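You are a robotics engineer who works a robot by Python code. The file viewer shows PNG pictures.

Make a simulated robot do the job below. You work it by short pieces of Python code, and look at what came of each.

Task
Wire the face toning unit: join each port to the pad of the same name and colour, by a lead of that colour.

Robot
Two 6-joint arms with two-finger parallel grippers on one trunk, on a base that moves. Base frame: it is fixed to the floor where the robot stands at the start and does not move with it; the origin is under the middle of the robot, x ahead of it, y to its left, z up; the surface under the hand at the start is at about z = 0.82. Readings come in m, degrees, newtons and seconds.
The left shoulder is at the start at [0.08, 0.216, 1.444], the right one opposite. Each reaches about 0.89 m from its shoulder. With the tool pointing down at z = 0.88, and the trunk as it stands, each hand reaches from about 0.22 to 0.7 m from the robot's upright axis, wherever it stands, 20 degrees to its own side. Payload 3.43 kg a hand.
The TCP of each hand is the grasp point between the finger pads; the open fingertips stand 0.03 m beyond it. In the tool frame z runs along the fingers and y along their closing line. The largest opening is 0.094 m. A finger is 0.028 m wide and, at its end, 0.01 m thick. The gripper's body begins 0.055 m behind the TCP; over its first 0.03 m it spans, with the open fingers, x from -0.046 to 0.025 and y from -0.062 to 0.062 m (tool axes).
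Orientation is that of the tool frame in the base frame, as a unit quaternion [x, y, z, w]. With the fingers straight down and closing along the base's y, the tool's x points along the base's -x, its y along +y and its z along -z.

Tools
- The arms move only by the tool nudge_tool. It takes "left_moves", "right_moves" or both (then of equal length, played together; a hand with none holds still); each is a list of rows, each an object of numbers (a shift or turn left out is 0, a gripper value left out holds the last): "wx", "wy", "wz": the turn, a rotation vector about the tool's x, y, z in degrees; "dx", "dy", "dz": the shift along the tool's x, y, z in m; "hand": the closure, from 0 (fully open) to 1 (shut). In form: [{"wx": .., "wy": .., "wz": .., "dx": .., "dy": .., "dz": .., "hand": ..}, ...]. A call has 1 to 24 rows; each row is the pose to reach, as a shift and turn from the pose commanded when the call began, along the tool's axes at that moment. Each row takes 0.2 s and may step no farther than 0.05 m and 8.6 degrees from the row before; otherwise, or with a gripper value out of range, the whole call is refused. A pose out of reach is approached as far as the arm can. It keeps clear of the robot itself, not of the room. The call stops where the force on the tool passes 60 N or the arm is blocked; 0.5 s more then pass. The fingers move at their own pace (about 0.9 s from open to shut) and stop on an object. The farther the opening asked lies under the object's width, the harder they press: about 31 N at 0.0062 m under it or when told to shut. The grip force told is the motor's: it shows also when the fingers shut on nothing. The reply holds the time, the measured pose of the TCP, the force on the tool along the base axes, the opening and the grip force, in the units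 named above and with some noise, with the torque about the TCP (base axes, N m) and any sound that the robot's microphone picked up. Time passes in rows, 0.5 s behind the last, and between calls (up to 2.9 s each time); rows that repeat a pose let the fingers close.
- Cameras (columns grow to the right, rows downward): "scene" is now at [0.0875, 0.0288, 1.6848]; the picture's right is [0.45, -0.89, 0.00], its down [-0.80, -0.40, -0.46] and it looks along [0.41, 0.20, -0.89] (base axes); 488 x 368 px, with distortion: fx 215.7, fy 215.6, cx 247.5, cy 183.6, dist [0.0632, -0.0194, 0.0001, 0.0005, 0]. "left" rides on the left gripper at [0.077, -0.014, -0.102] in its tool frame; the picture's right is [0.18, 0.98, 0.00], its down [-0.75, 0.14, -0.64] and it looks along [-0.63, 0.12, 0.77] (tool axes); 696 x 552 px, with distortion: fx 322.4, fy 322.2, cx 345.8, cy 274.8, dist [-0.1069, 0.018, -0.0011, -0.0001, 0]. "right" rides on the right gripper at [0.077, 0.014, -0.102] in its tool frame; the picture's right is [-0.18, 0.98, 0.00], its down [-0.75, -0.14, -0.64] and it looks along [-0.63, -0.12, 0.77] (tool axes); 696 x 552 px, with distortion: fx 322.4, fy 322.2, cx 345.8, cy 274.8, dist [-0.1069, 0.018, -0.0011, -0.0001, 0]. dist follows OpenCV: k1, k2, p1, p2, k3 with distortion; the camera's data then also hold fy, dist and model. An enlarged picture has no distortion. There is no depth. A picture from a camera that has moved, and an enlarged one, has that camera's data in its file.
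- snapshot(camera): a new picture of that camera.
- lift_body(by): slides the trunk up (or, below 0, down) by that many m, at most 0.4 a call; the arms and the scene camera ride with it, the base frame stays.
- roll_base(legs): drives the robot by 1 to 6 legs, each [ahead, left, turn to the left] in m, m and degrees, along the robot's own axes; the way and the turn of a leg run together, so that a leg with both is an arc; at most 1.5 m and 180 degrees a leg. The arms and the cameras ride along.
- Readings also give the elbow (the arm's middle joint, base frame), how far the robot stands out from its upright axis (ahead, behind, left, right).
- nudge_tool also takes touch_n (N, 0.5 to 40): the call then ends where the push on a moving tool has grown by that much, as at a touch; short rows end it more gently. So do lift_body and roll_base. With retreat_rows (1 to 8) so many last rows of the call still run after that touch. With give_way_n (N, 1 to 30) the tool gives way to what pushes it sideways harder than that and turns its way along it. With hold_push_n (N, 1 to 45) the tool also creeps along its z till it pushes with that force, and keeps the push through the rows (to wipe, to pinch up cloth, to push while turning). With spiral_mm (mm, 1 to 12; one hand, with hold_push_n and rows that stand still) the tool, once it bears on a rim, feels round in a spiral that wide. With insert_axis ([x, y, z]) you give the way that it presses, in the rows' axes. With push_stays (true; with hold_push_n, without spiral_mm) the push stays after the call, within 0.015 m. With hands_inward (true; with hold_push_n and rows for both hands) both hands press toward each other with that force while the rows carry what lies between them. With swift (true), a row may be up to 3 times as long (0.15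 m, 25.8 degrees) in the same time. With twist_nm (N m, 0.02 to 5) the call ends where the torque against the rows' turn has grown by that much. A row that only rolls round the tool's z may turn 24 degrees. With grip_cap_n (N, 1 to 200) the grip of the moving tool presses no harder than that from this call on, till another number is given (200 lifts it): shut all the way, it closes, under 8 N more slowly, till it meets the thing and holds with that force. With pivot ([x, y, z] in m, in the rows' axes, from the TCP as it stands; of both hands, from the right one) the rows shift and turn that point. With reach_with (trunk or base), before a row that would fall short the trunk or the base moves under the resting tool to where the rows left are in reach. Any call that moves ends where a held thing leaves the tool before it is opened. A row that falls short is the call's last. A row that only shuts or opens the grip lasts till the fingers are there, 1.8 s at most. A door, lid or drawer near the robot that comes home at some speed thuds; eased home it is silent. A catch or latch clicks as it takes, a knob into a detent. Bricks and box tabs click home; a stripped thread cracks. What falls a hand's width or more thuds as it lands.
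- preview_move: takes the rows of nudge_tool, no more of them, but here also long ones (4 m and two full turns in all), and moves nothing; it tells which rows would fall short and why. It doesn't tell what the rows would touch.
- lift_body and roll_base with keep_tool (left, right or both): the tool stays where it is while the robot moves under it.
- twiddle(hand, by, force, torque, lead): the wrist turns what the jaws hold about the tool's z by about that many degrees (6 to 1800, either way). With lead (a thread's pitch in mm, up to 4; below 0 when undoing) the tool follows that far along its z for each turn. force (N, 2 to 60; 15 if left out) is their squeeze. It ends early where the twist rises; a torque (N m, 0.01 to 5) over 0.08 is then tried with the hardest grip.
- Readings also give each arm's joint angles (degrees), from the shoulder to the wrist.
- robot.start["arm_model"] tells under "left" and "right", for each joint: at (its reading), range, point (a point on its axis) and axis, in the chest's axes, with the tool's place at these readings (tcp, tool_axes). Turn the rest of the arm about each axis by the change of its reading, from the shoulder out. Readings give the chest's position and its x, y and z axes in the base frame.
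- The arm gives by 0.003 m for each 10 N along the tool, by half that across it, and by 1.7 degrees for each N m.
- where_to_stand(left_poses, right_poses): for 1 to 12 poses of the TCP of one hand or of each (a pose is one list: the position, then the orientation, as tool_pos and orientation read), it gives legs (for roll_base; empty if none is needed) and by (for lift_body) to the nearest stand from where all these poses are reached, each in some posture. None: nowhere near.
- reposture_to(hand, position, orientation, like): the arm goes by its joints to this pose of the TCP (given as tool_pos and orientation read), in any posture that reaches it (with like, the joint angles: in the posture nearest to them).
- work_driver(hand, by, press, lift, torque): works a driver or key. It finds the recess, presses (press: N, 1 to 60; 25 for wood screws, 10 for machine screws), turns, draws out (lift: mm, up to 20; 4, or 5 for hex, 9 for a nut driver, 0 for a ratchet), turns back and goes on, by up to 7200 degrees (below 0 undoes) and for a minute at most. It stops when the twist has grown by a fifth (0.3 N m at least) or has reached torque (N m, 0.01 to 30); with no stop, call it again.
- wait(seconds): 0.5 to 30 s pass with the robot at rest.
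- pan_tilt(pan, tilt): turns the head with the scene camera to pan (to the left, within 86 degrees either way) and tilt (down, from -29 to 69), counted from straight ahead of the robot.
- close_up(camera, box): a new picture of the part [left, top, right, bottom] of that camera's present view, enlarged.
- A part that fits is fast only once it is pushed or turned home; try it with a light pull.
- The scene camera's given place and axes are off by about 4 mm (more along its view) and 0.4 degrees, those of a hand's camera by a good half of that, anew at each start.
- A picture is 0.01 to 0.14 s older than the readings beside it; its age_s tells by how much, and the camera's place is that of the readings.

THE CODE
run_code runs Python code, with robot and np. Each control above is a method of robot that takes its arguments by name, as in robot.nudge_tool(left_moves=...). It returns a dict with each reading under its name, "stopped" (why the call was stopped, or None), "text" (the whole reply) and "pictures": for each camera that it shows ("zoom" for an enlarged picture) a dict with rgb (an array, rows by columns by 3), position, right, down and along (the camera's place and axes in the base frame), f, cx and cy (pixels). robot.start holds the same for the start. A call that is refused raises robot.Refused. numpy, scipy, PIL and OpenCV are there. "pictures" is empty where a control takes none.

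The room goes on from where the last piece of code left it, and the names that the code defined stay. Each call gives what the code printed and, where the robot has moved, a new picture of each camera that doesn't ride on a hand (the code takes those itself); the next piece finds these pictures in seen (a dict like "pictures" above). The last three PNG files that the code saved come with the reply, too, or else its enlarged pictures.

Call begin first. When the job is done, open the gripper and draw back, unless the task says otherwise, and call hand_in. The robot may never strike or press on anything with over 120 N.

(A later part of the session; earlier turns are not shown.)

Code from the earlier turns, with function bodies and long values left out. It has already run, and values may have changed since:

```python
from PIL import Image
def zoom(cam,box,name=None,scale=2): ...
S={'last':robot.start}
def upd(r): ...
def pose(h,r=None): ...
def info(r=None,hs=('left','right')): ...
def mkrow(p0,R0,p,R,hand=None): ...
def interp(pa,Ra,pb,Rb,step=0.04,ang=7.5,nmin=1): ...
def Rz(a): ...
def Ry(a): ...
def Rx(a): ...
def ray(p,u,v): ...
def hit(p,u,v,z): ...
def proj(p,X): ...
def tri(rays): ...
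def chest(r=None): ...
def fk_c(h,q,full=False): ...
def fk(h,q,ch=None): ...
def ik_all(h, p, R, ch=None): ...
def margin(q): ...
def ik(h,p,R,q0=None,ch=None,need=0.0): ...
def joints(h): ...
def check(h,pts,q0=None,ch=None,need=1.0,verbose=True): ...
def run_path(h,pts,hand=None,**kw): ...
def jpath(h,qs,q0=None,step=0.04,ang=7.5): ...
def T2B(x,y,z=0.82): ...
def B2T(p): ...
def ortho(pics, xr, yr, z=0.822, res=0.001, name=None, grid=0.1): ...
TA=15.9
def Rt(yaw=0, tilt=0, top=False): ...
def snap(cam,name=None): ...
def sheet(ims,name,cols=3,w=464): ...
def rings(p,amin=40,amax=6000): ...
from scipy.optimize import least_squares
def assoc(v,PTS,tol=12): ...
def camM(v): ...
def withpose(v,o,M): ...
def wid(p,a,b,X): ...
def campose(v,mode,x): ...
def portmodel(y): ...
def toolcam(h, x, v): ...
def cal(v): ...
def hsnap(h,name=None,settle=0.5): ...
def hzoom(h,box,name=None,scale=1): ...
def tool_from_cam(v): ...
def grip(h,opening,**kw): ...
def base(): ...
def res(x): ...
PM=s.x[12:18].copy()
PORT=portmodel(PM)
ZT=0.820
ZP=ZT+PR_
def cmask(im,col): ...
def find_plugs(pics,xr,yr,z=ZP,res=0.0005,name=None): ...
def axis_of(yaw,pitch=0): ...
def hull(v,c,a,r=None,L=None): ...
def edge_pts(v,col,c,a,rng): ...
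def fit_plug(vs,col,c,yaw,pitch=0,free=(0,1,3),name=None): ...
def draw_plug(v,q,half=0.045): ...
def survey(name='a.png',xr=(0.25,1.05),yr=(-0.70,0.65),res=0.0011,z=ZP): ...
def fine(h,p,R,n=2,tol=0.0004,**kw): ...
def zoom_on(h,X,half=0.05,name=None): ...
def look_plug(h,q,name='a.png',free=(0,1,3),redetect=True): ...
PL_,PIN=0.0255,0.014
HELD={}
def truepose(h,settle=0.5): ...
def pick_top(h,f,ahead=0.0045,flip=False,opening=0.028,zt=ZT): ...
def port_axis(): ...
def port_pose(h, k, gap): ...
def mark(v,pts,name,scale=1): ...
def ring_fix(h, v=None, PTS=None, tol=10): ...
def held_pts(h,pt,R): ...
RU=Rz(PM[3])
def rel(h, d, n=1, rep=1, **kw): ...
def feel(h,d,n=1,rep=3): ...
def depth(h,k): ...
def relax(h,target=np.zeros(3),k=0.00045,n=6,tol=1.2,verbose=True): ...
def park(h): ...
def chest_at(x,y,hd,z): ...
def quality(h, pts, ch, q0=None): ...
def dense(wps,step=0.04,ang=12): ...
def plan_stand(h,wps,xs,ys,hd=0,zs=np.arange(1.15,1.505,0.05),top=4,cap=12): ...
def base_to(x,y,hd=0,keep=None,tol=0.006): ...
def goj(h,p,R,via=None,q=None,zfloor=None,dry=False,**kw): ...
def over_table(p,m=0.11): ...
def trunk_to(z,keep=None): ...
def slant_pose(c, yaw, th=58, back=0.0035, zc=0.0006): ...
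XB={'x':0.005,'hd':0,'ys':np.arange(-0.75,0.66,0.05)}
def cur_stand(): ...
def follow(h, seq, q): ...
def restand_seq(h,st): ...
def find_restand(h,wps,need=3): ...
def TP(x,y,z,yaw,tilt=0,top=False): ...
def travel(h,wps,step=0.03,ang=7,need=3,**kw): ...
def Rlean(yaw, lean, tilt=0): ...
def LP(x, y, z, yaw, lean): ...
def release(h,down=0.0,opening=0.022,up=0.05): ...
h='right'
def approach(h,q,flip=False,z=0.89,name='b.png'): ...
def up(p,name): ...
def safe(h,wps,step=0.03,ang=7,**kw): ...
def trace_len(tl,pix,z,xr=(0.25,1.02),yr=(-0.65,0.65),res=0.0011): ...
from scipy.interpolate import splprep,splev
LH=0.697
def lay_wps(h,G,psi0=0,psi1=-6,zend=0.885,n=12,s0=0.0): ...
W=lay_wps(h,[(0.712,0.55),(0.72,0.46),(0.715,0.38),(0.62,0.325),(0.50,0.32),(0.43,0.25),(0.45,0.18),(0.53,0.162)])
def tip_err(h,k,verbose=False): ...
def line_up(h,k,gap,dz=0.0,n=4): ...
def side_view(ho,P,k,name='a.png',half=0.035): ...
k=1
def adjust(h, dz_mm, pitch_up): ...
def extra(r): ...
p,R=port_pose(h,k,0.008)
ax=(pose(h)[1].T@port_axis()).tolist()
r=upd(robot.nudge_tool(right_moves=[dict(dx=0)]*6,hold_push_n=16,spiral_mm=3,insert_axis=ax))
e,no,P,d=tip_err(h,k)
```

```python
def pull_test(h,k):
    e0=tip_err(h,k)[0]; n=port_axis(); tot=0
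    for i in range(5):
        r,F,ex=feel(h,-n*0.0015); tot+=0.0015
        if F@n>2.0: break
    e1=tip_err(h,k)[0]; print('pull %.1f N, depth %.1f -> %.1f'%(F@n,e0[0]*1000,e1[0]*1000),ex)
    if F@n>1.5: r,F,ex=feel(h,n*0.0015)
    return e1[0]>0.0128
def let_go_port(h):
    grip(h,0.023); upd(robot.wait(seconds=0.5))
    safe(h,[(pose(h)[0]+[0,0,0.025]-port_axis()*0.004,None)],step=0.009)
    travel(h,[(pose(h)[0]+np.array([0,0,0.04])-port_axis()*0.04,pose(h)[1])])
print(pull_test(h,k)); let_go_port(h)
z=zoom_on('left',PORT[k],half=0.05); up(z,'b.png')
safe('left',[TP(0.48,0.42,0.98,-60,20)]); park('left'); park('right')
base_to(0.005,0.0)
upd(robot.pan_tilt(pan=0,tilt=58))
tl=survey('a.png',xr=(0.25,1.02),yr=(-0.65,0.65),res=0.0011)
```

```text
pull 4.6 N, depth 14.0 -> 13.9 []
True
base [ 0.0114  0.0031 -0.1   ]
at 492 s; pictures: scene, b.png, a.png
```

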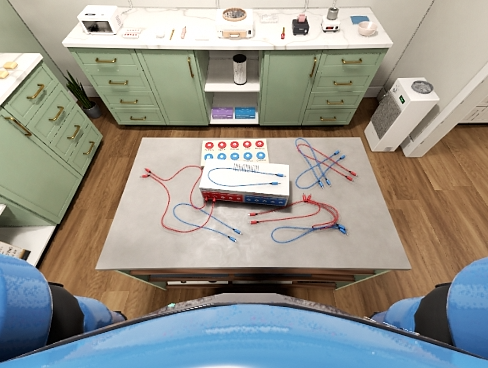

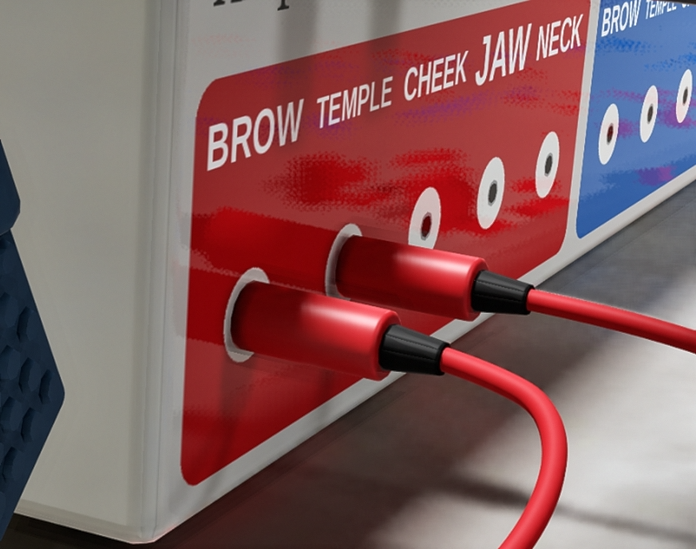

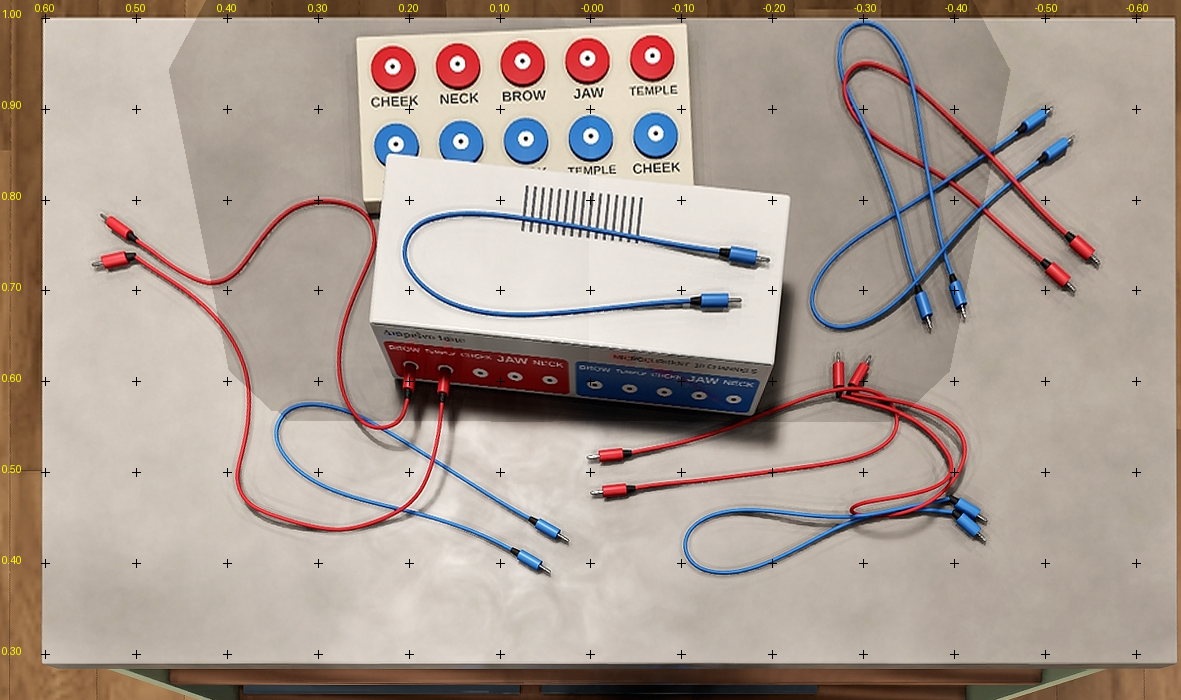

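```python
def pick_top(h,f,ahead=0.005,flip=False,opening=0.028,zt=ZT,side=0.0):
    a=axis_of(f['yaw']); c=T2B(*f['c']); R=Rt(f['yaw']+(180 if flip else 0),0)
    p=c-a*ahead+axis_of(f['yaw']+90)*side; p[2]=zt+0.030
    grip(h,opening)
    fine(h,p+[0,0,0.019],R)
    pt,Rtrue=truepose(h,0); off=pt-pose(h)[0]
    r=run_path(h,interp(*pose(h),p-off+[0,0,0.006],R,step=0.004),touch_n=4)
    if r['stopped']: print('early touch',pose(h)[0]); return None
    p0,R0=pose(h); rows=[mkrow(p0,R0,a_,b_) for a_,b_ in interp(p0,R0,p-off-[0,0,0.006],R,step=0.001)][:24]
    r=upd(robot.nudge_tool(**{h+'_moves':rows},touch_n=2.5))
    pt,Rtrue=truepose(h,0.5); Fz=S['last'][h+'_mean force'][2]; print('touch',bool(r['stopped']),'z %.4f Fz %.1f'%(pt[2],Fz))
    if pt[2]>zt+0.0328: print('too high'); return None
    if Fz>2.5: rel(h,[0,0,0.0003*Fz],rep=0)
    r=grip(h,0.0); r=upd(robot.wait(seconds=0.5))
    cl=Rtrue.T@(c-pt); al=Rtrue.T@a; print('in hand c',cl,'axis',al,'open',r[h+'_opening'],'g',r[h+'_gripper_force'],'F',r[h+'_mean force'])
    cl[1]=0; cl[2]=0.0245; al[1]=0; al/=np.linalg.norm(al)
    HELD[h]=dict(col=f['col'],c=cl,a=al)
    if not flip: adjust(h,0.0,1.0)
    assert 0.009<r[h+'_opening']<0.0125
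    return r
PLG=find_plugs(tl,(0.3,1.0),(-0.66,0.6),res=0.0007)
def near(x,y,col=None):
    o=min([o for o in PLG if col in (None,o['col'])],key=lambda o:np.hypot(o['c'][0]-x,o['c'][1]-y)); print(o); assert np.hypot(o['c'][0]-x,o['c'][1]-y)<0.02; return o
h='right'; q=near(0.48,-0.024)
def unpark(h,x,y,z,psi,tilt=0):
    q=ik(h,*TP(x,y,z,psi,tilt),[0,10,0,100,0,-100,0],need=1); assert q is not None
    via=[[q[0]+25,10,0,100,0,-108,q[6]*0.7]]
    return goj(h,*TP(x,y,z,psi,tilt),via=via,q=q,zfloor=min(z-0.01,0.95))
base_to(0.005,0.1)
unpark(h,0.45,-0.03,0.97,q['yaw'])
f=approach(h,q)
assert pick_top(h,f)
safe(h,[(pose(h)[0]+[0,0,0.04],None)],step=0.015)
travel(h,[TP(0.46,-0.08,1.0,70,10),TP(0.48,-0.2,1.15,30,45),TP(0.5,-0.28,1.30,10,70)],step=0.02)
z=zoom('scene',[250,170,400,282],'a.png',1.6)
```

```text
{'col': 'red', 'c': array([ 0.481 , -0.026 ,  0.8257]), 'yaw': np.float64(95.95322274986171)}
base [ 0.0077  0.1028 -0.1   ]
q [ -13.    4.    0.   99.    0. -103.  -83.] zmin 0.970
plug red [ 0.484  -0.0234  0.8257] yaw 95.2 pitch 0.0 n 62 err 0.20
touch True z 0.8492 Fz 0.7
in hand c [-0.0031  0.0004  0.0234] axis [-1.      0.0033  0.0009] open 0.011 g 30.9 F [-0.01, 0.28, 0.57]
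at 519 s; pictures: scene, b.png, a.png
```

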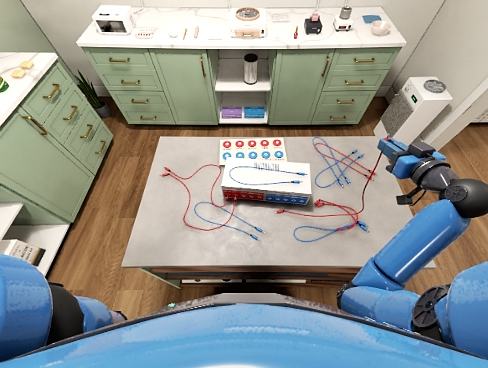

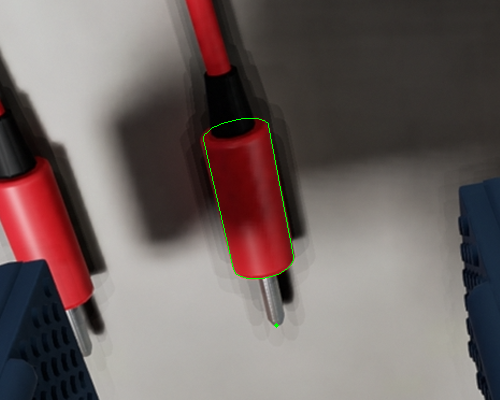

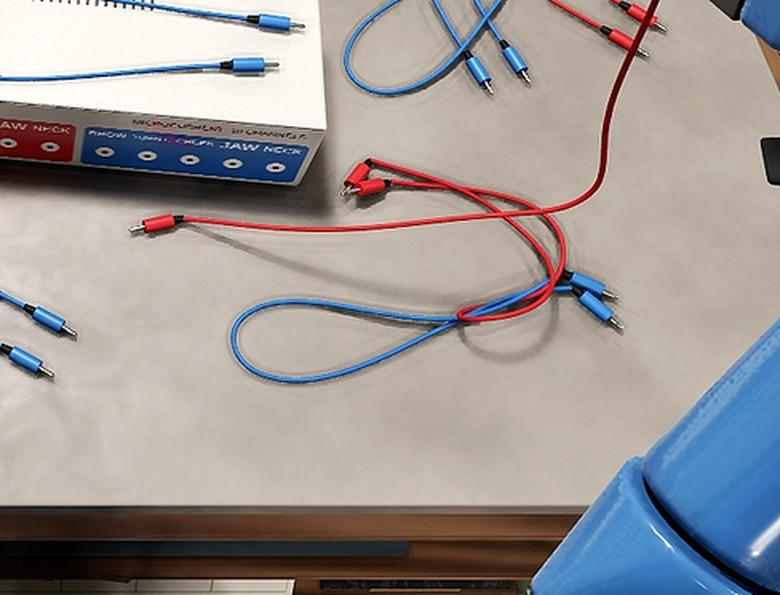

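```python
travel(h,[TP(0.48,-0.15,1.45,0,85),TP(0.48,-0.1,1.66,0,85)],step=0.02)
base_to(0.005,0.45)
travel(h,[TP(0.63,0.55,1.60,0,85)],step=0.02)
upd(robot.wait(seconds=3))
W=lay_wps(h,[(0.655,0.55),(0.665,0.46),(0.66,0.39),(0.57,0.35),(0.46,0.31),(0.41,0.22),(0.44,0.14),(0.53,0.125)])
travel(h,W,step=0.015)
def port_pose(h,k,gap):
    H=HELD[h]; n=port_axis(); R=Rt(PM[3]-TA,0); tip=H['c']+H['a']*(PL_/2+PIN)
    return PORT[k]-n*gap-R@tip,R
def to_port(h,k,gap=0.005):
    p,R=port_pose(h,k,0.02); p2,_=port_pose(h,k,-0.02)
    m,_=follow(h,[(a,R,chest()) for a in (p,p2)],joints(h))
    if m<6:
        _,m,y,zz,order=find_restand(h,[(p,R),(p2,R)],need=6); print('restand',y,zz)
        if order=='B': trunk_to(zz,keep=h)
        base_to(XB['x'],y,XB['hd'],keep=h,tol=0.02)
        if order=='A': trunk_to(zz,keep=h)
    safe(h,[(p+[0,0,0.005],R)],step=0.015); fine(h,p,R)
    return line_up(h,k,gap)
k=2; P=to_port(h,k)
goj('left',*TP(0.50,0.40,0.97,-85,30),via=[[20,10,0,100,0,-108,0]],zfloor=0.94)
safe('left',[TP(0.515,0.33,0.925,-85,30)])
P=line_up(h,k,0.005,n=1)
zs_=side_view('left',P,k)
```

```text
restand y 0.50 z 1.50 margin 24 for 2 of 2 wps
base [ 0.0004  0.4819 -0.3   ]
base [ 0.0019  0.4522 -0.4   ]
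ground length 0.673
 tip [-20.   -1.2  -0.6] rings 5 fix [ 0.6 -1.1 -1.1]
 tip [-5.5  0.   1.1] rings 5 fix [ 1.6 -0.9 -0.2]
 tip [-4.5  0.3 -0. ] rings 5 fix [ 1.4 -1.5 -0.6]
q [-22.  13.   0.  82.  27. -81. -64.] zmin 0.970
 tip [-4.5  0.1 -0.4] rings 5 fix [ 1.4 -1.6 -0.6]
only 0 rings
at 585 s; pictures: scene, a.png
```

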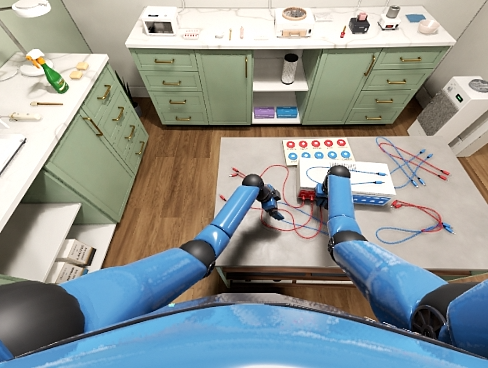

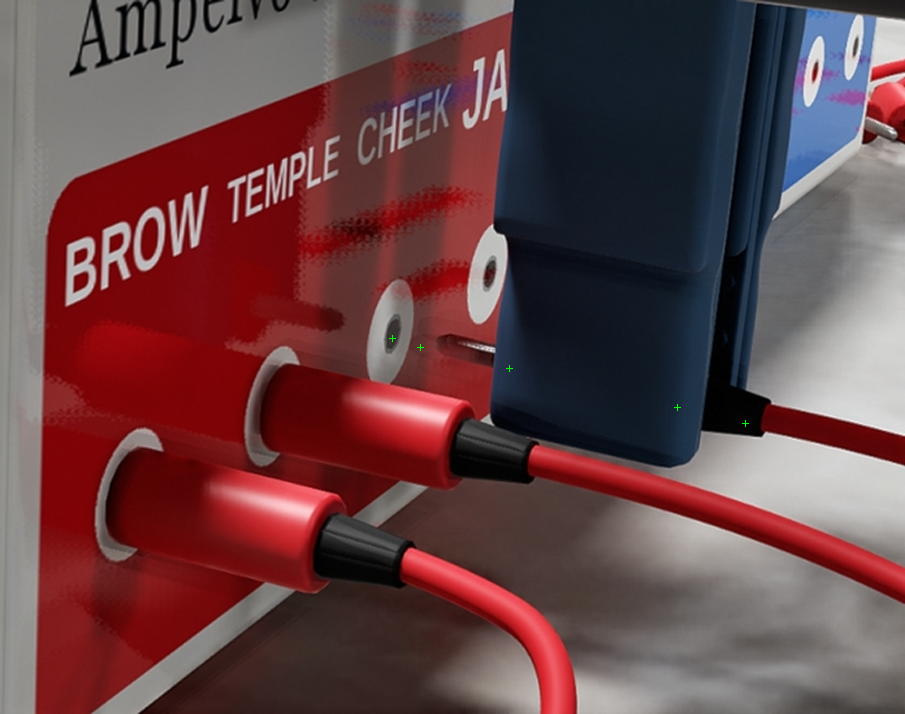

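```python
HELD[h]['c'][0]+=0.0025; adjust(h,0.8,0)
P=line_up(h,k,0.004)
def press(h,k,force=16,spiral=3):
    ax=(pose(h)[1].T@port_axis()).tolist()
    r=upd(robot.nudge_tool(**{h+'_moves':[dict(dx=0)]*6},hold_push_n=force,spiral_mm=spiral,insert_axis=ax)); print(extra(r),r[h+'_wrist_force'])
    e,no,P,d=tip_err(h,k); print('depth',(e*1000).round(1),no,'fix',(RU.T@d*1000).round(1))
    return 'snap' in r['text'],P
ok,P=press(h,k)
zs_=side_view('left',P,k,'b.png')
```

```text
tip [-7.2  0.2  0.6] rings 5 fix [ 1.4 -1.6 -0.5]
 tip [-4.4  0.3 -0.1] rings 5 fix [ 1.1 -1.7 -1.3]
['the right tool went since the first touch: [0.0055, 0.0015, 0.0004]', 'heard: snap', 'stopped in row 6 (right hand): it sank and bears again, or is held from two sides; the commanded pose is now the measured one'] [-3.7, -1.3, 1.3]
depth [13.3 -0.7  0.1] 4 fix [ 0.2 -2.1 -1.2]
only 0 rings
at 595 s; pictures: scene, b.png
```

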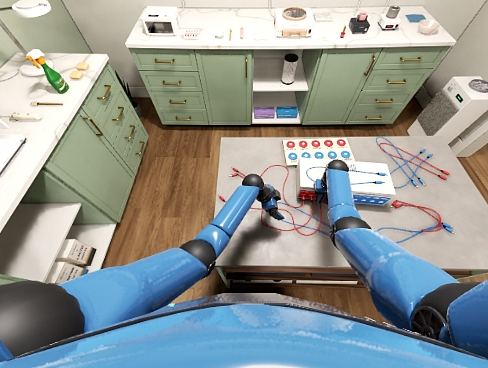

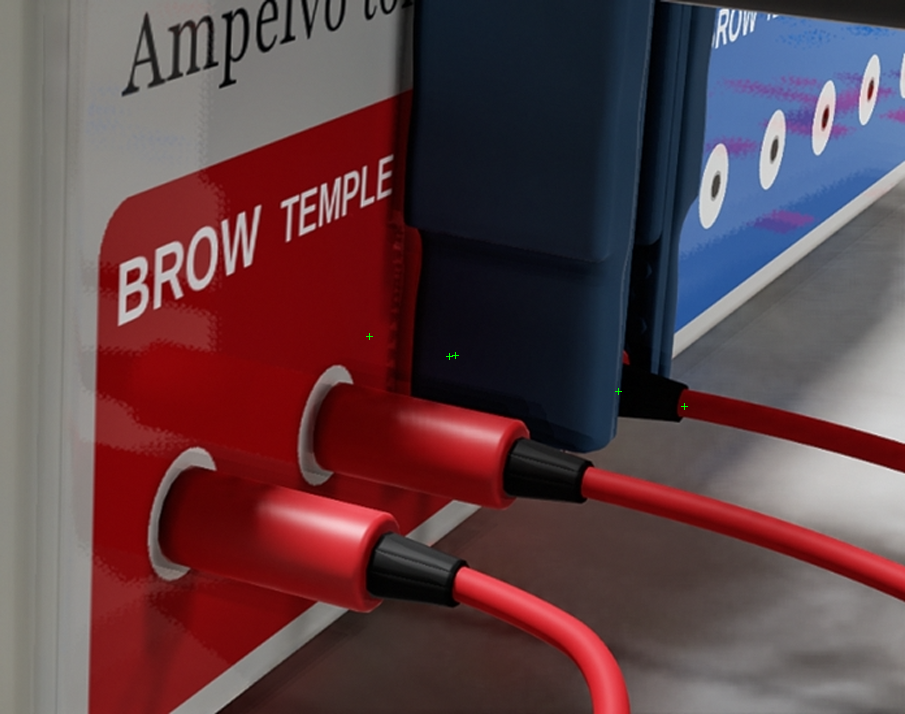

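```python
print(pull_test(h,k)); let_go_port(h)
upd(robot.wait(seconds=0.5))
z=zoom_on('left',PORT[k],half=0.04); up(z,'b.png')
safe('left',[TP(0.48,0.42,0.98,-60,20)]); park('left'); park('right')
base_to(0.005,0.0)
tl=survey('a.png',xr=(0.25,1.02),yr=(-0.65,0.65),res=0.0011)
PLG=find_plugs(tl,(0.3,1.0),(-0.66,0.6),res=0.0007)
```

```text
pull 5.0 N, depth 13.3 -> 13.1 []
True
base [0.0135 0.0117 0.3   ]
at 617 s; pictures: scene, b.png, a.png
```

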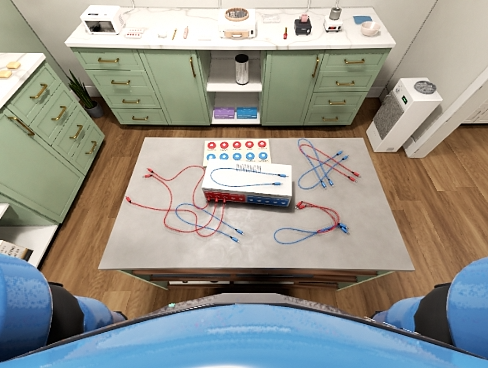

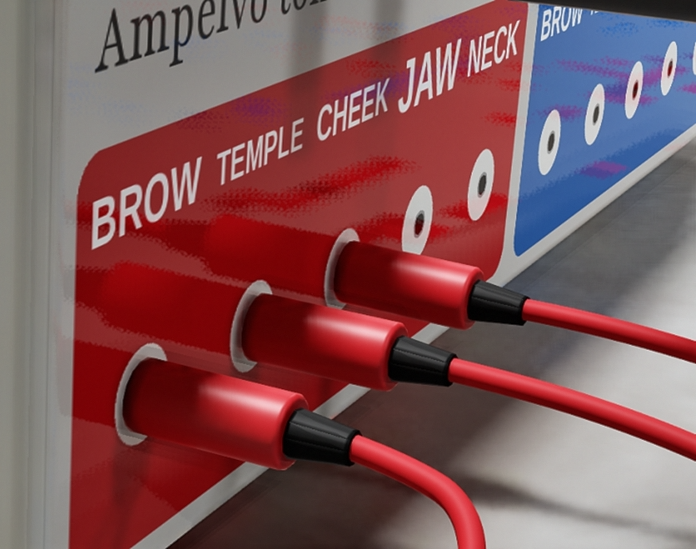

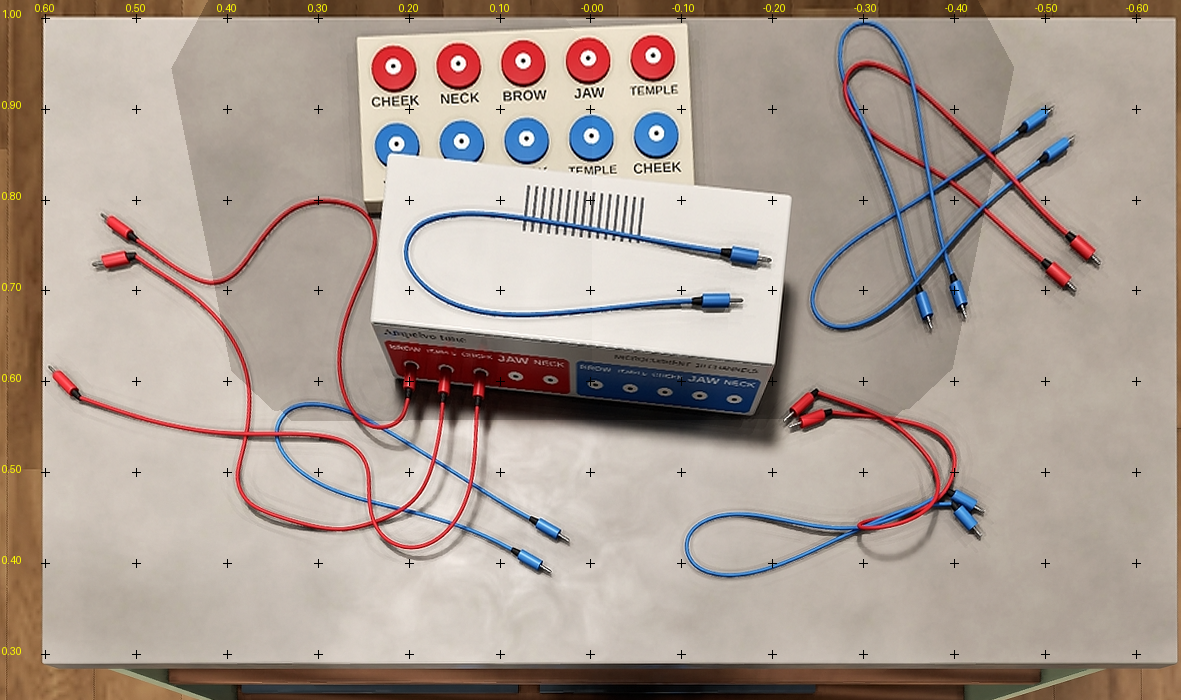

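```python
base_to(0.005,-0.2)
grip(h,0.094)
unpark(h,0.53,-0.33,0.96,0)
v=hsnap(h); up(v,'r.png')
zs_=[hzoom(h,b) for b in ([100,0,400,238],[300,0,600,238],[100,120,400,358],[300,120,600,358])]
ortho(zs_,(0.40,0.63),(-0.48,-0.17),z=0.825,res=0.0003,name='a.png',grid=0.05)
```

```text
base [ 0.0026 -0.1987 -0.1   ]
q [-11.  16.   0.  81.   0. -97.  11.] zmin 0.960
at 626 s; pictures: scene, r.png, a.png
```

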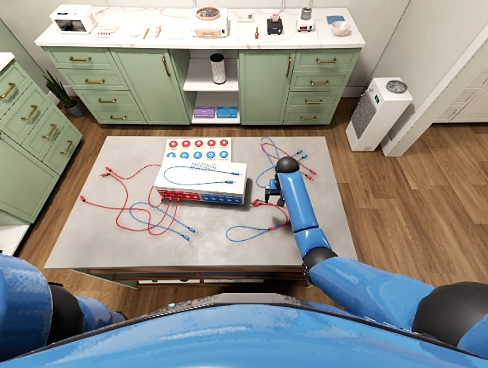

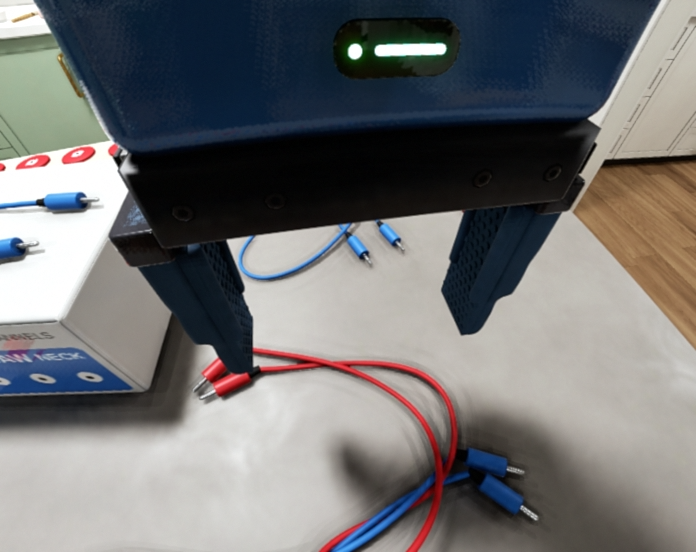

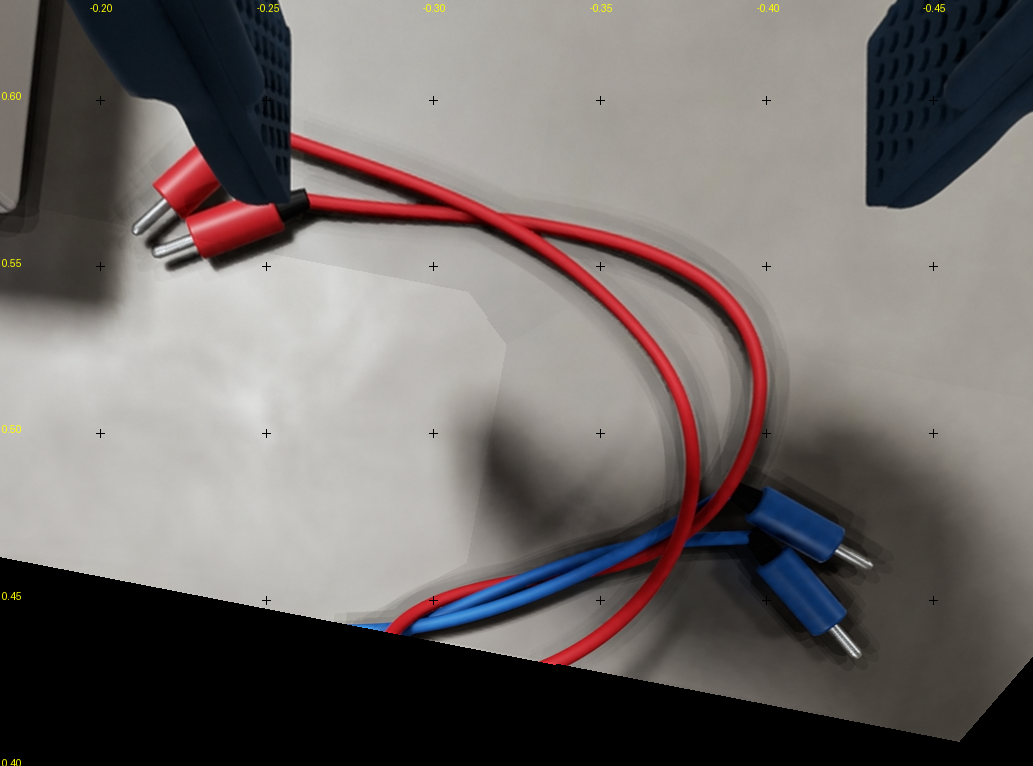

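```python
def pick_cable(h,x,y,psi,opening=0.016,zt=ZT):
    R=Rt(psi,0); p=T2B(x,y,zt+0.030)
    grip(h,opening); travel(h,[(p+[0,0,0.05],R)]); fine(h,p+[0,0,0.022],R)
    pt,_=truepose(h,0); off=pt-pose(h)[0]
    p0,R0=pose(h); rows=[mkrow(p0,R0,a_,b_) for a_,b_ in interp(p0,R0,p-off-[0,0,0.005],R,step=0.0013)][:24]
    r=upd(robot.nudge_tool(**{h+'_moves':rows},touch_n=2.5))
    pt,_=truepose(h,0.5); print('touch',bool(r['stopped']),'z %.4f'%pt[2])
    r=grip(h,0.0); r=upd(robot.wait(seconds=0.5)); print('open',r[h+'_opening'])
pick_cable(h,0.533,-0.362,47)
safe(h,[(pose(h)[0]+[0,0,0.05],None)],step=0.015)
v=hsnap(h); up(v,'r.png')
travel(h,[TP(0.50,-0.36,1.0,35,12),TP(0.47,-0.34,1.15,20,50),TP(0.46,-0.34,1.28,10,70)],step=0.015)
z=zoom('scene',[200,160,350,272],'a.png',1.6)
```

```text
touch True z 0.8530
open 0.0033
restand y -0.45 z 1.50 margin 21 for 3 of 3 wps
base [ 0.0047 -0.4551 -0.3   ]
["right hand out of reach, approached as far as the arm can: row 5 (row 5: the arm would meet the robot's body; short by 0.014 m and 2.0 degrees)"]
Traceback (most recent call last):
  File "code70", line 13, in <module>
    travel(h,[TP(0.50,-0.36,1.0,35,12),TP(0.47,-0.34,1.15,20,50),TP(0.46,-0.34,1.28,10,70)],step=0.015)
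    ~~~~~~^^^^^^^^^^^^^^^^^^^^^^^^^^^^^^^^^^^^^^^^^^^^^^^^^^^^^^^^^^^^^^^^^^^^^^^^^^^^^^^^^^^^^^^^^^^^^
  File "code49", line 22, in travel
    if r['stopped'] or r.get('short'): raise RuntimeError('travel stopped')
                                       ^^^^^^^^^^^^^^^^^^^^^^^^^^^^^^^^^^^^
RuntimeError: travel stopped
at 651 s; pictures: scene, r.png
```

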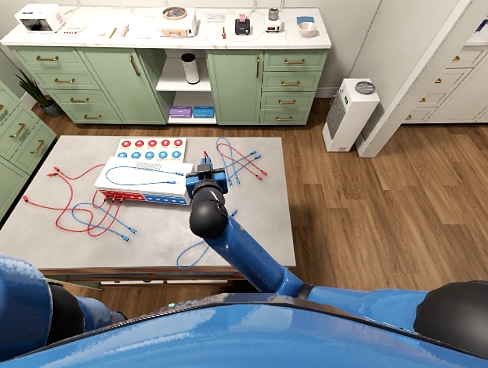

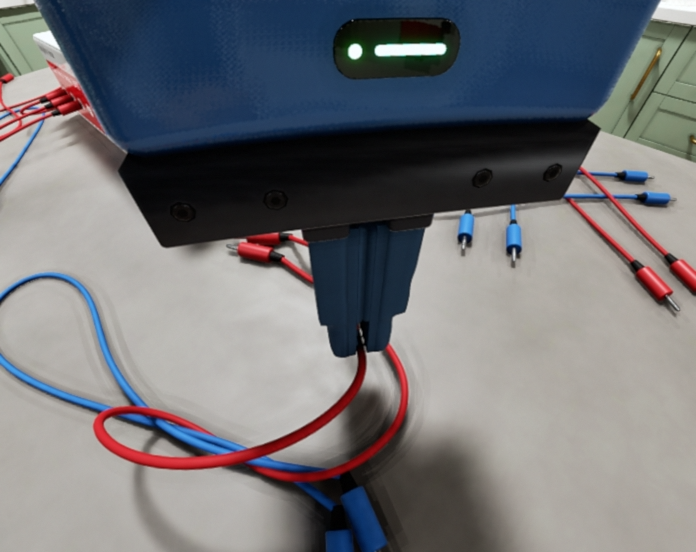

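```python
info(hs=[h]); print(B2T(pose(h)[0]))
def follow(h,seq,q):
    m=99
    for p,R,ch in seq:
        s=ik_all(h,p,R,ch)
        if not s: return -99,None
        qn=min(s,key=lambda a:np.abs(a-q).max())
        if np.abs(qn-q).max()>40: return -99,None
        q=qn; m=min(m,margin(q),q[3]-20,abs(q[5])-5,q[1]+(8 if q[0]<-15 else 14))
        if m<-25: return m,None
    return m,q
p,R=pose(h)
safe(h,[(p+axis_of(0)*0.08,R)],step=0.015)
travel(h,[TP(0.55,-0.34,1.28,10,68)],step=0.015)
z=zoom('scene',[150,160,300,272],'a.png',1.6)
```

```text
t=651.1 stopped=None
 right p=[0.5366, -0.199, 1.266] q=[-0.194, 0.805, 0.128, 0.546] F=[-0.5, 0.0, 0.7] M=[0.0, 0.01, 0.02] open=0.0032 g=31.2 j=[-57.1, 9.5, 0.0, 124.4, -43.1, -78.2, 31.8]
[ 0.4616 -0.3384  1.266 ]
at 657 s; pictures: scene, a.png
```

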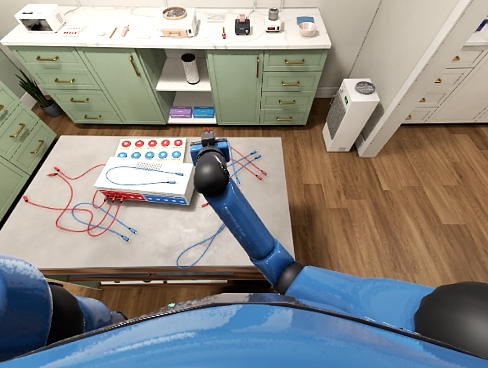

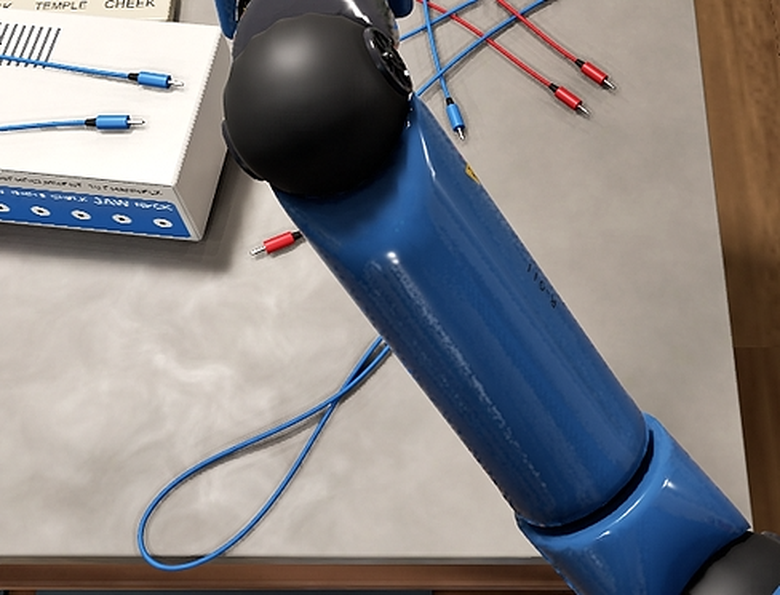

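```python
def follow(h,seq,q):
    m=99
    for p,R,ch in seq:
        s=ik_all(h,p,R,ch)
        if not s: return -99,None
        qn=min(s,key=lambda a:np.abs(a-q).max())
        if np.abs(qn-q).max()>40: return -99,None
        q=qn; m=min(m,margin(q),q[3]-20,abs(q[5])-5,q[1]-max(-14,(-q[0]-45)*0.95))
        if m<-25: return m,None
    return m,q
def restand(h,y,z=None):
    z=z or cur_stand()[2]
    for order,seq in zip('AB',restand_seq(h,(XB['x'],y,z))):
        m,q=follow(h,seq,joints(h))
        if m>0.5: break
    else: print('cannot restand',m); return False
    if order=='B': trunk_to(z,keep=h)
    r=base_to(XB['x'],y,XB['hd'],keep=h,tol=0.02)
    if order=='A': trunk_to(z,keep=h)
    return True
restand(h,0.05)
z=zoom('scene',[260,150,420,270],'a.png',1.7)
```

```text
base [-0.0037  0.0337  0.9   ]
at 668 s; pictures: scene, a.png
```

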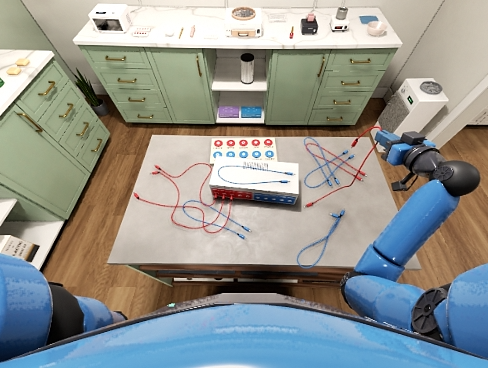

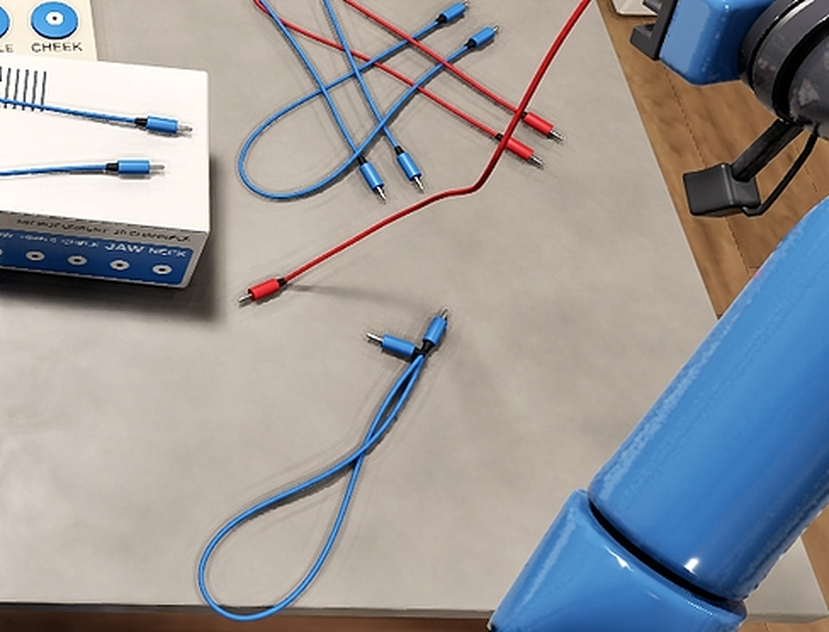

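```python
travel(h,[TP(0.58,-0.25,1.52,0,80)],step=0.015)
base_to(0.005,0.45); print(B2T(pose(h)[0]))
travel(h,[TP(0.635,0.50,1.45,0,80)],step=0.008)
upd(robot.wait(seconds=6))
def lay2(h,G,L,psi0,psi1,zend,cpt=np.array([0,0,0.027]),n=12):
    G=np.array(G,float); tck,_=splprep(G.T,s=0,k=min(3,len(G)-1)); C=np.array(splev(np.linspace(0,1,200),tck)).T
    s=np.r_[0,np.cumsum(np.linalg.norm(np.diff(C,axis=0),axis=1))]; print('ground length %.3f'%s[-1]); out=[]
    for t in np.linspace(0,1,n+1):
        xy=[np.interp(t*s[-1],s,C[:,i]) for i in (0,1)]; z=max(zend,0.82+L*(1-t)-0.02*min(1,t*8))
        tilt=float(np.interp(z,[0.89,0.95,1.1,1.35],[0,15,50,80])); R=Rt(psi0+(psi1-psi0)*np.clip((t-0.45)/0.45,0,1),tilt)
        out.append((T2B(xy[0],xy[1],z)-R@cpt,R))
    return out
W=lay2(h,[(0.665,0.515),(0.665,0.42),(0.58,0.365),(0.46,0.355),(0.375,0.26)],0.56,0,-100,0.835)
travel(h,W[:3],step=0.008)
z=zoom('scene',[170,140,300,238],'a.png',1.6)
```

```text
base [0.0136 0.4507 0.5   ]
[0.5867 0.156  1.518 ]
ground length 0.462
at 698 s; pictures: scene, a.png
```

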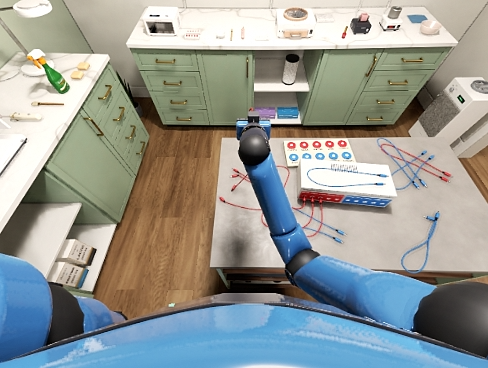

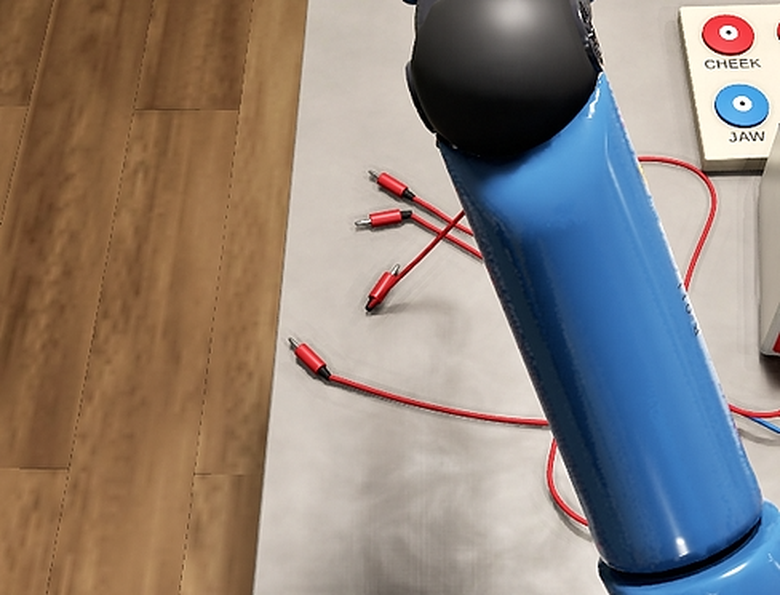

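```python
W=lay2(h,[(0.665,0.515),(0.665,0.40),(0.58,0.34),(0.46,0.345),(0.375,0.25)],0.56,0,-100,0.835)
travel(h,W[3:],step=0.012)
release(h,0.004,opening=0.02)
park('right')
tl=survey('a.png',xr=(0.25,0.85),yr=(-0.15,0.65),res=0.0008)
PLG=find_plugs(tl,(0.3,0.85),(-0.15,0.62),res=0.0007); print(PLG)
```

```text
ground length 0.490
[{'col': 'red', 'c': array([0.7696, 0.5197, 0.8257]), 'yaw': np.float64(50.90913051676651)}, {'col': 'red', 'c': array([0.7345, 0.5231, 0.8257]), 'yaw': np.float64(101.59233890479783)}, {'col': 'red', 'c': array([0.6645, 0.52  , 0.8257]), 'yaw': np.float64(-27.647442773357376)}, {'col': 'red', 'c': array([0.5984, 0.5803, 0.8257]), 'yaw': np.float64(44.39570050156633)}, {'col': 'red', 'c': array([0.5029, 0.2867, 0.8257]), 'yaw': np.float64(-4.1534156567937135)}, {'col': 'blue', 'c': array([0.8444, 0.2057, 0.8257]), 'yaw': np.float64(90.34007664114066)}, {'col': 'blue', 'c': array([0.8469, 0.0632, 0.8257]), 'yaw': np.float64(-90.74802731931732)}, {'col': 'blue', 'c': array([0.4386, 0.0473, 0.8257]), 'yaw': np.float64(-118.00262197890605)}, {'col': 'blue', 'c': array([0.4029, 0.0617, 0.8257]), 'yaw': np.float64(-120.65811776336415)}]
at 723 s; pictures: scene, a.png
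```

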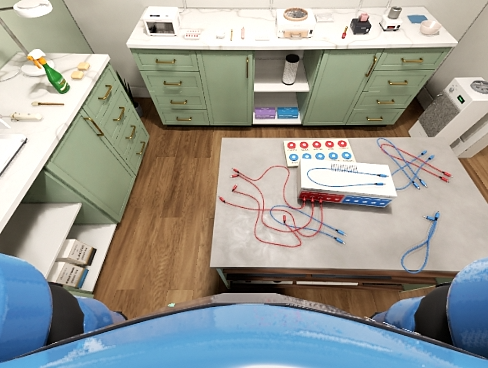

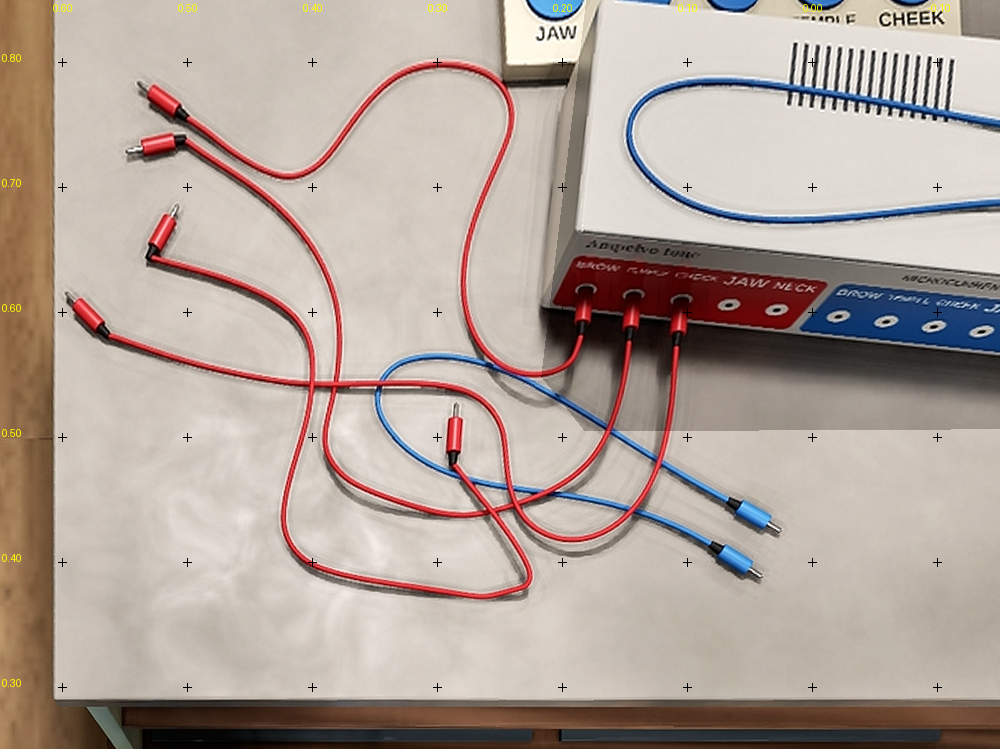

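```python
q=near(0.503,0.287)
unpark(h,0.48,0.28,0.97,q['yaw'])
f=approach(h,q)
assert pick_top(h,f,ahead=0.007)
safe(h,[(pose(h)[0]+[0,0,0.06],None)],step=0.015)
travel(h,[TP(0.44,0.2,0.94,-10),TP(0.44,0.10,0.93,-6),TP(0.52,0.088,0.91,-6)],step=0.02)
k=3; P=to_port(h,k)
goj('left',*TP(0.50,0.40,0.97,-85,30),via=[[20,10,0,100,0,-108,0]],zfloor=0.94)
safe('left',[TP(0.515,0.29,0.925,-85,30)])
P=line_up(h,k,0.005,n=1)
zs_=side_view('left',P,k)
```

```text
{'col': 'red', 'c': array([0.5029, 0.2867, 0.8257]), 'yaw': np.float64(-4.1534156567937135)}
q [  -6.    6.    0.   96.    0. -102.   10.] zmin 0.970
plug red [0.5036 0.2875 0.8257] yaw -3.9 pitch 0.0 n 63 err 0.10
touch True z 0.8533 Fz 1.4
too high
Traceback (most recent call last):
  File "code75", line 5, in <module>
    assert pick_top(h,f,ahead=0.007)
           ~~~~~~~~^^^^^^^^^^^^^^^^^
AssertionError
at 735 s; pictures: scene, b.png
```

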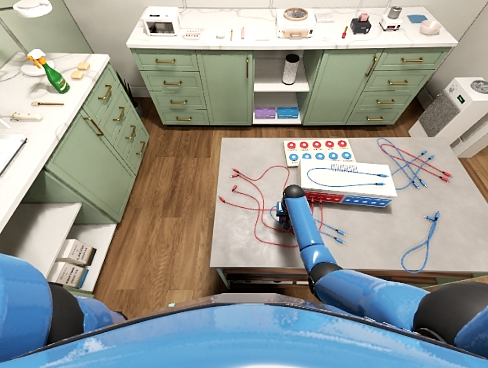

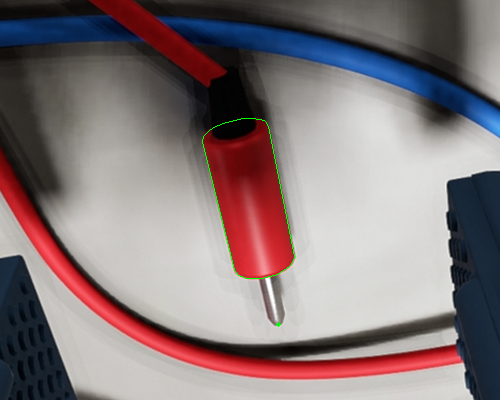

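```python
safe(h,[(pose(h)[0]+[0,0,0.025],None)],step=0.01)
assert pick_top(h,f,ahead=-0.003,opening=0.024)
safe(h,[(pose(h)[0]+[0,0,0.06],None)],step=0.015)
travel(h,[TP(0.44,0.2,0.94,-10),TP(0.43,0.10,0.92,-25),TP(0.49,0.02,0.87,-30),TP(0.495,0.015,0.853,-30)],step=0.02)
release(h,0.001,opening=0.024,up=0.025)
q=dict(col='red',c=np.array([0.493,0.016,ZP]),yaw=-30)
grip(h,0.06)
f=look_plug(h,q,'b.png'); v=hsnap(h,settle=0); up(v,'r.png')
```

```text
touch True z 0.8503 Fz 0.9
in hand c [ 0.0026 -0.0019  0.0246] axis [-1.      0.0003 -0.0025] open 0.0101 g 31.5 F [0.08, 0.15, 0.83]
plug red [0.5014 0.0302 0.8257] yaw -65.8 pitch 0.0 n 66 err 0.18
at 755 s; pictures: scene, b.png, r.png
```

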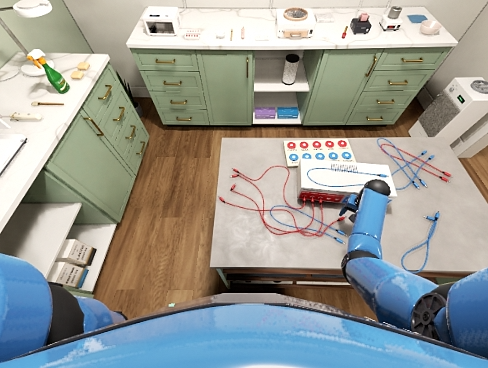

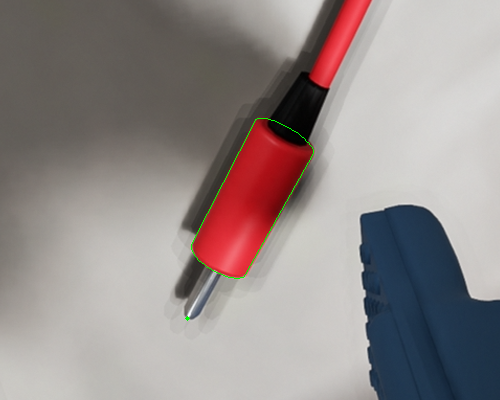

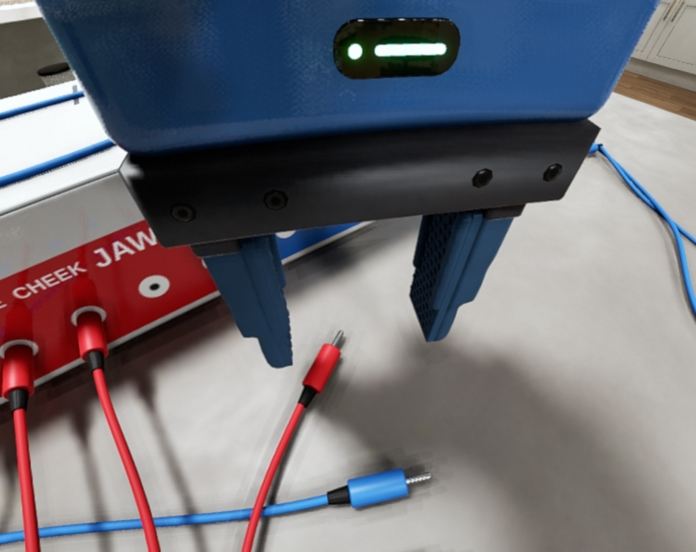

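```python
f=approach(h,f)
assert pick_top(h,f,ahead=0.007)
safe(h,[(pose(h)[0]+[0,0,0.05],None)],step=0.015)
travel(h,[TP(0.50,0.07,0.91,-6),TP(0.53,0.086,0.90,-6)],step=0.02)
k=3; P=to_port(h,k)
goj('left',*TP(0.50,0.40,0.97,-85,30),via=[[20,10,0,100,0,-108,0]],zfloor=0.94)
safe('left',[TP(0.515,0.29,0.925,-85,30)])
P=line_up(h,k,0.005,n=1)
zs_=side_view('left',P,k)
```

```text
plug red [0.5014 0.0302 0.8257] yaw -65.8 pitch 0.0 n 0 err 0.00
touch True z 0.8507 Fz 0.7
in hand c [-0.0071 -0.0006  0.0249] axis [-0.9999 -0.0041  0.0006] open 0.0 g 23.9 F [0.21, 0.22, 0.8]
Traceback (most recent call last):
  File "code77", line 3, in <module>
    assert pick_top(h,f,ahead=0.007)
           ~~~~~~~~^^^^^^^^^^^^^^^^^
  File "code65", line 20, in pick_top
    assert 0.009<r[h+'_opening']<0.0125
           ^^^^^^^^^^^^^^^^^^^^^^^^^^^^
AssertionError
at 770 s; pictures: scene, b.png
```

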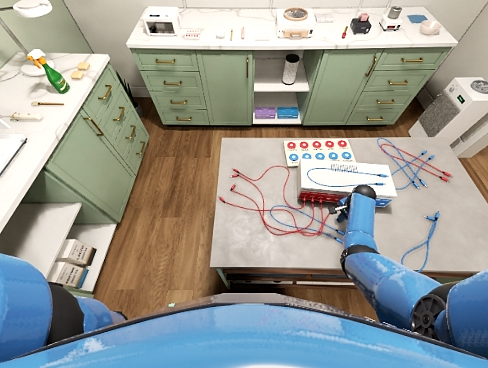

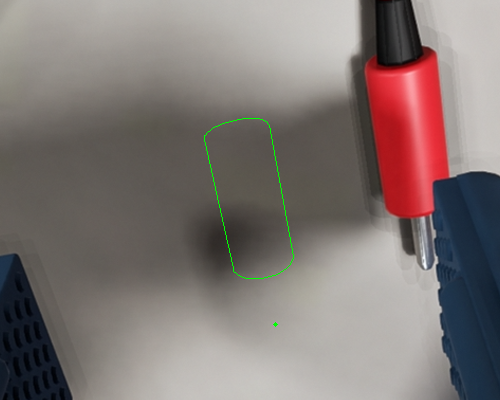

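```python
_look=look_plug
def look_plug(h,q,name='a.png',**kw):
    f=_look(h,q,name,**kw); assert f['n']>=28 and f['err']<0.45,'poor fit'; return f
safe(h,[(pose(h)[0]+[0,0,0.05],None)],step=0.015); grip(h,0.094)
upd(robot.wait(seconds=2))
v=hsnap(h); up(v,'r.png'); F=find_plugs([v],(0.42,0.6),(-0.05,0.15)); print(F)
upd(robot.wait(seconds=3))
v=hsnap(h); F=find_plugs([v],(0.42,0.6),(-0.05,0.15)); print(F)
```

```text
[{'col': 'red', 'c': array([0.5393, 0.0609, 0.8257]), 'yaw': np.float64(-68.00423911972717)}, {'col': 'blue', 'c': array([ 0.5902, -0.0347,  0.8257]), 'yaw': np.float64(95.21893185888996)}, {'col': 'blue', 'c': array([0.4394, 0.0472, 0.8257]), 'yaw': np.float64(-120.06908181564418)}]
[{'col': 'red', 'c': array([0.5396, 0.0613, 0.8257]), 'yaw': np.float64(-66.71610628226315)}, {'col': 'blue', 'c': array([ 0.5902, -0.0358,  0.8257]), 'yaw': np.float64(96.36887776265863)}, {'col': 'blue', 'c': array([0.4394, 0.0472, 0.8257]), 'yaw': np.float64(-120.11800696715179)}]
at 779 s; pictures: scene, r.png
```

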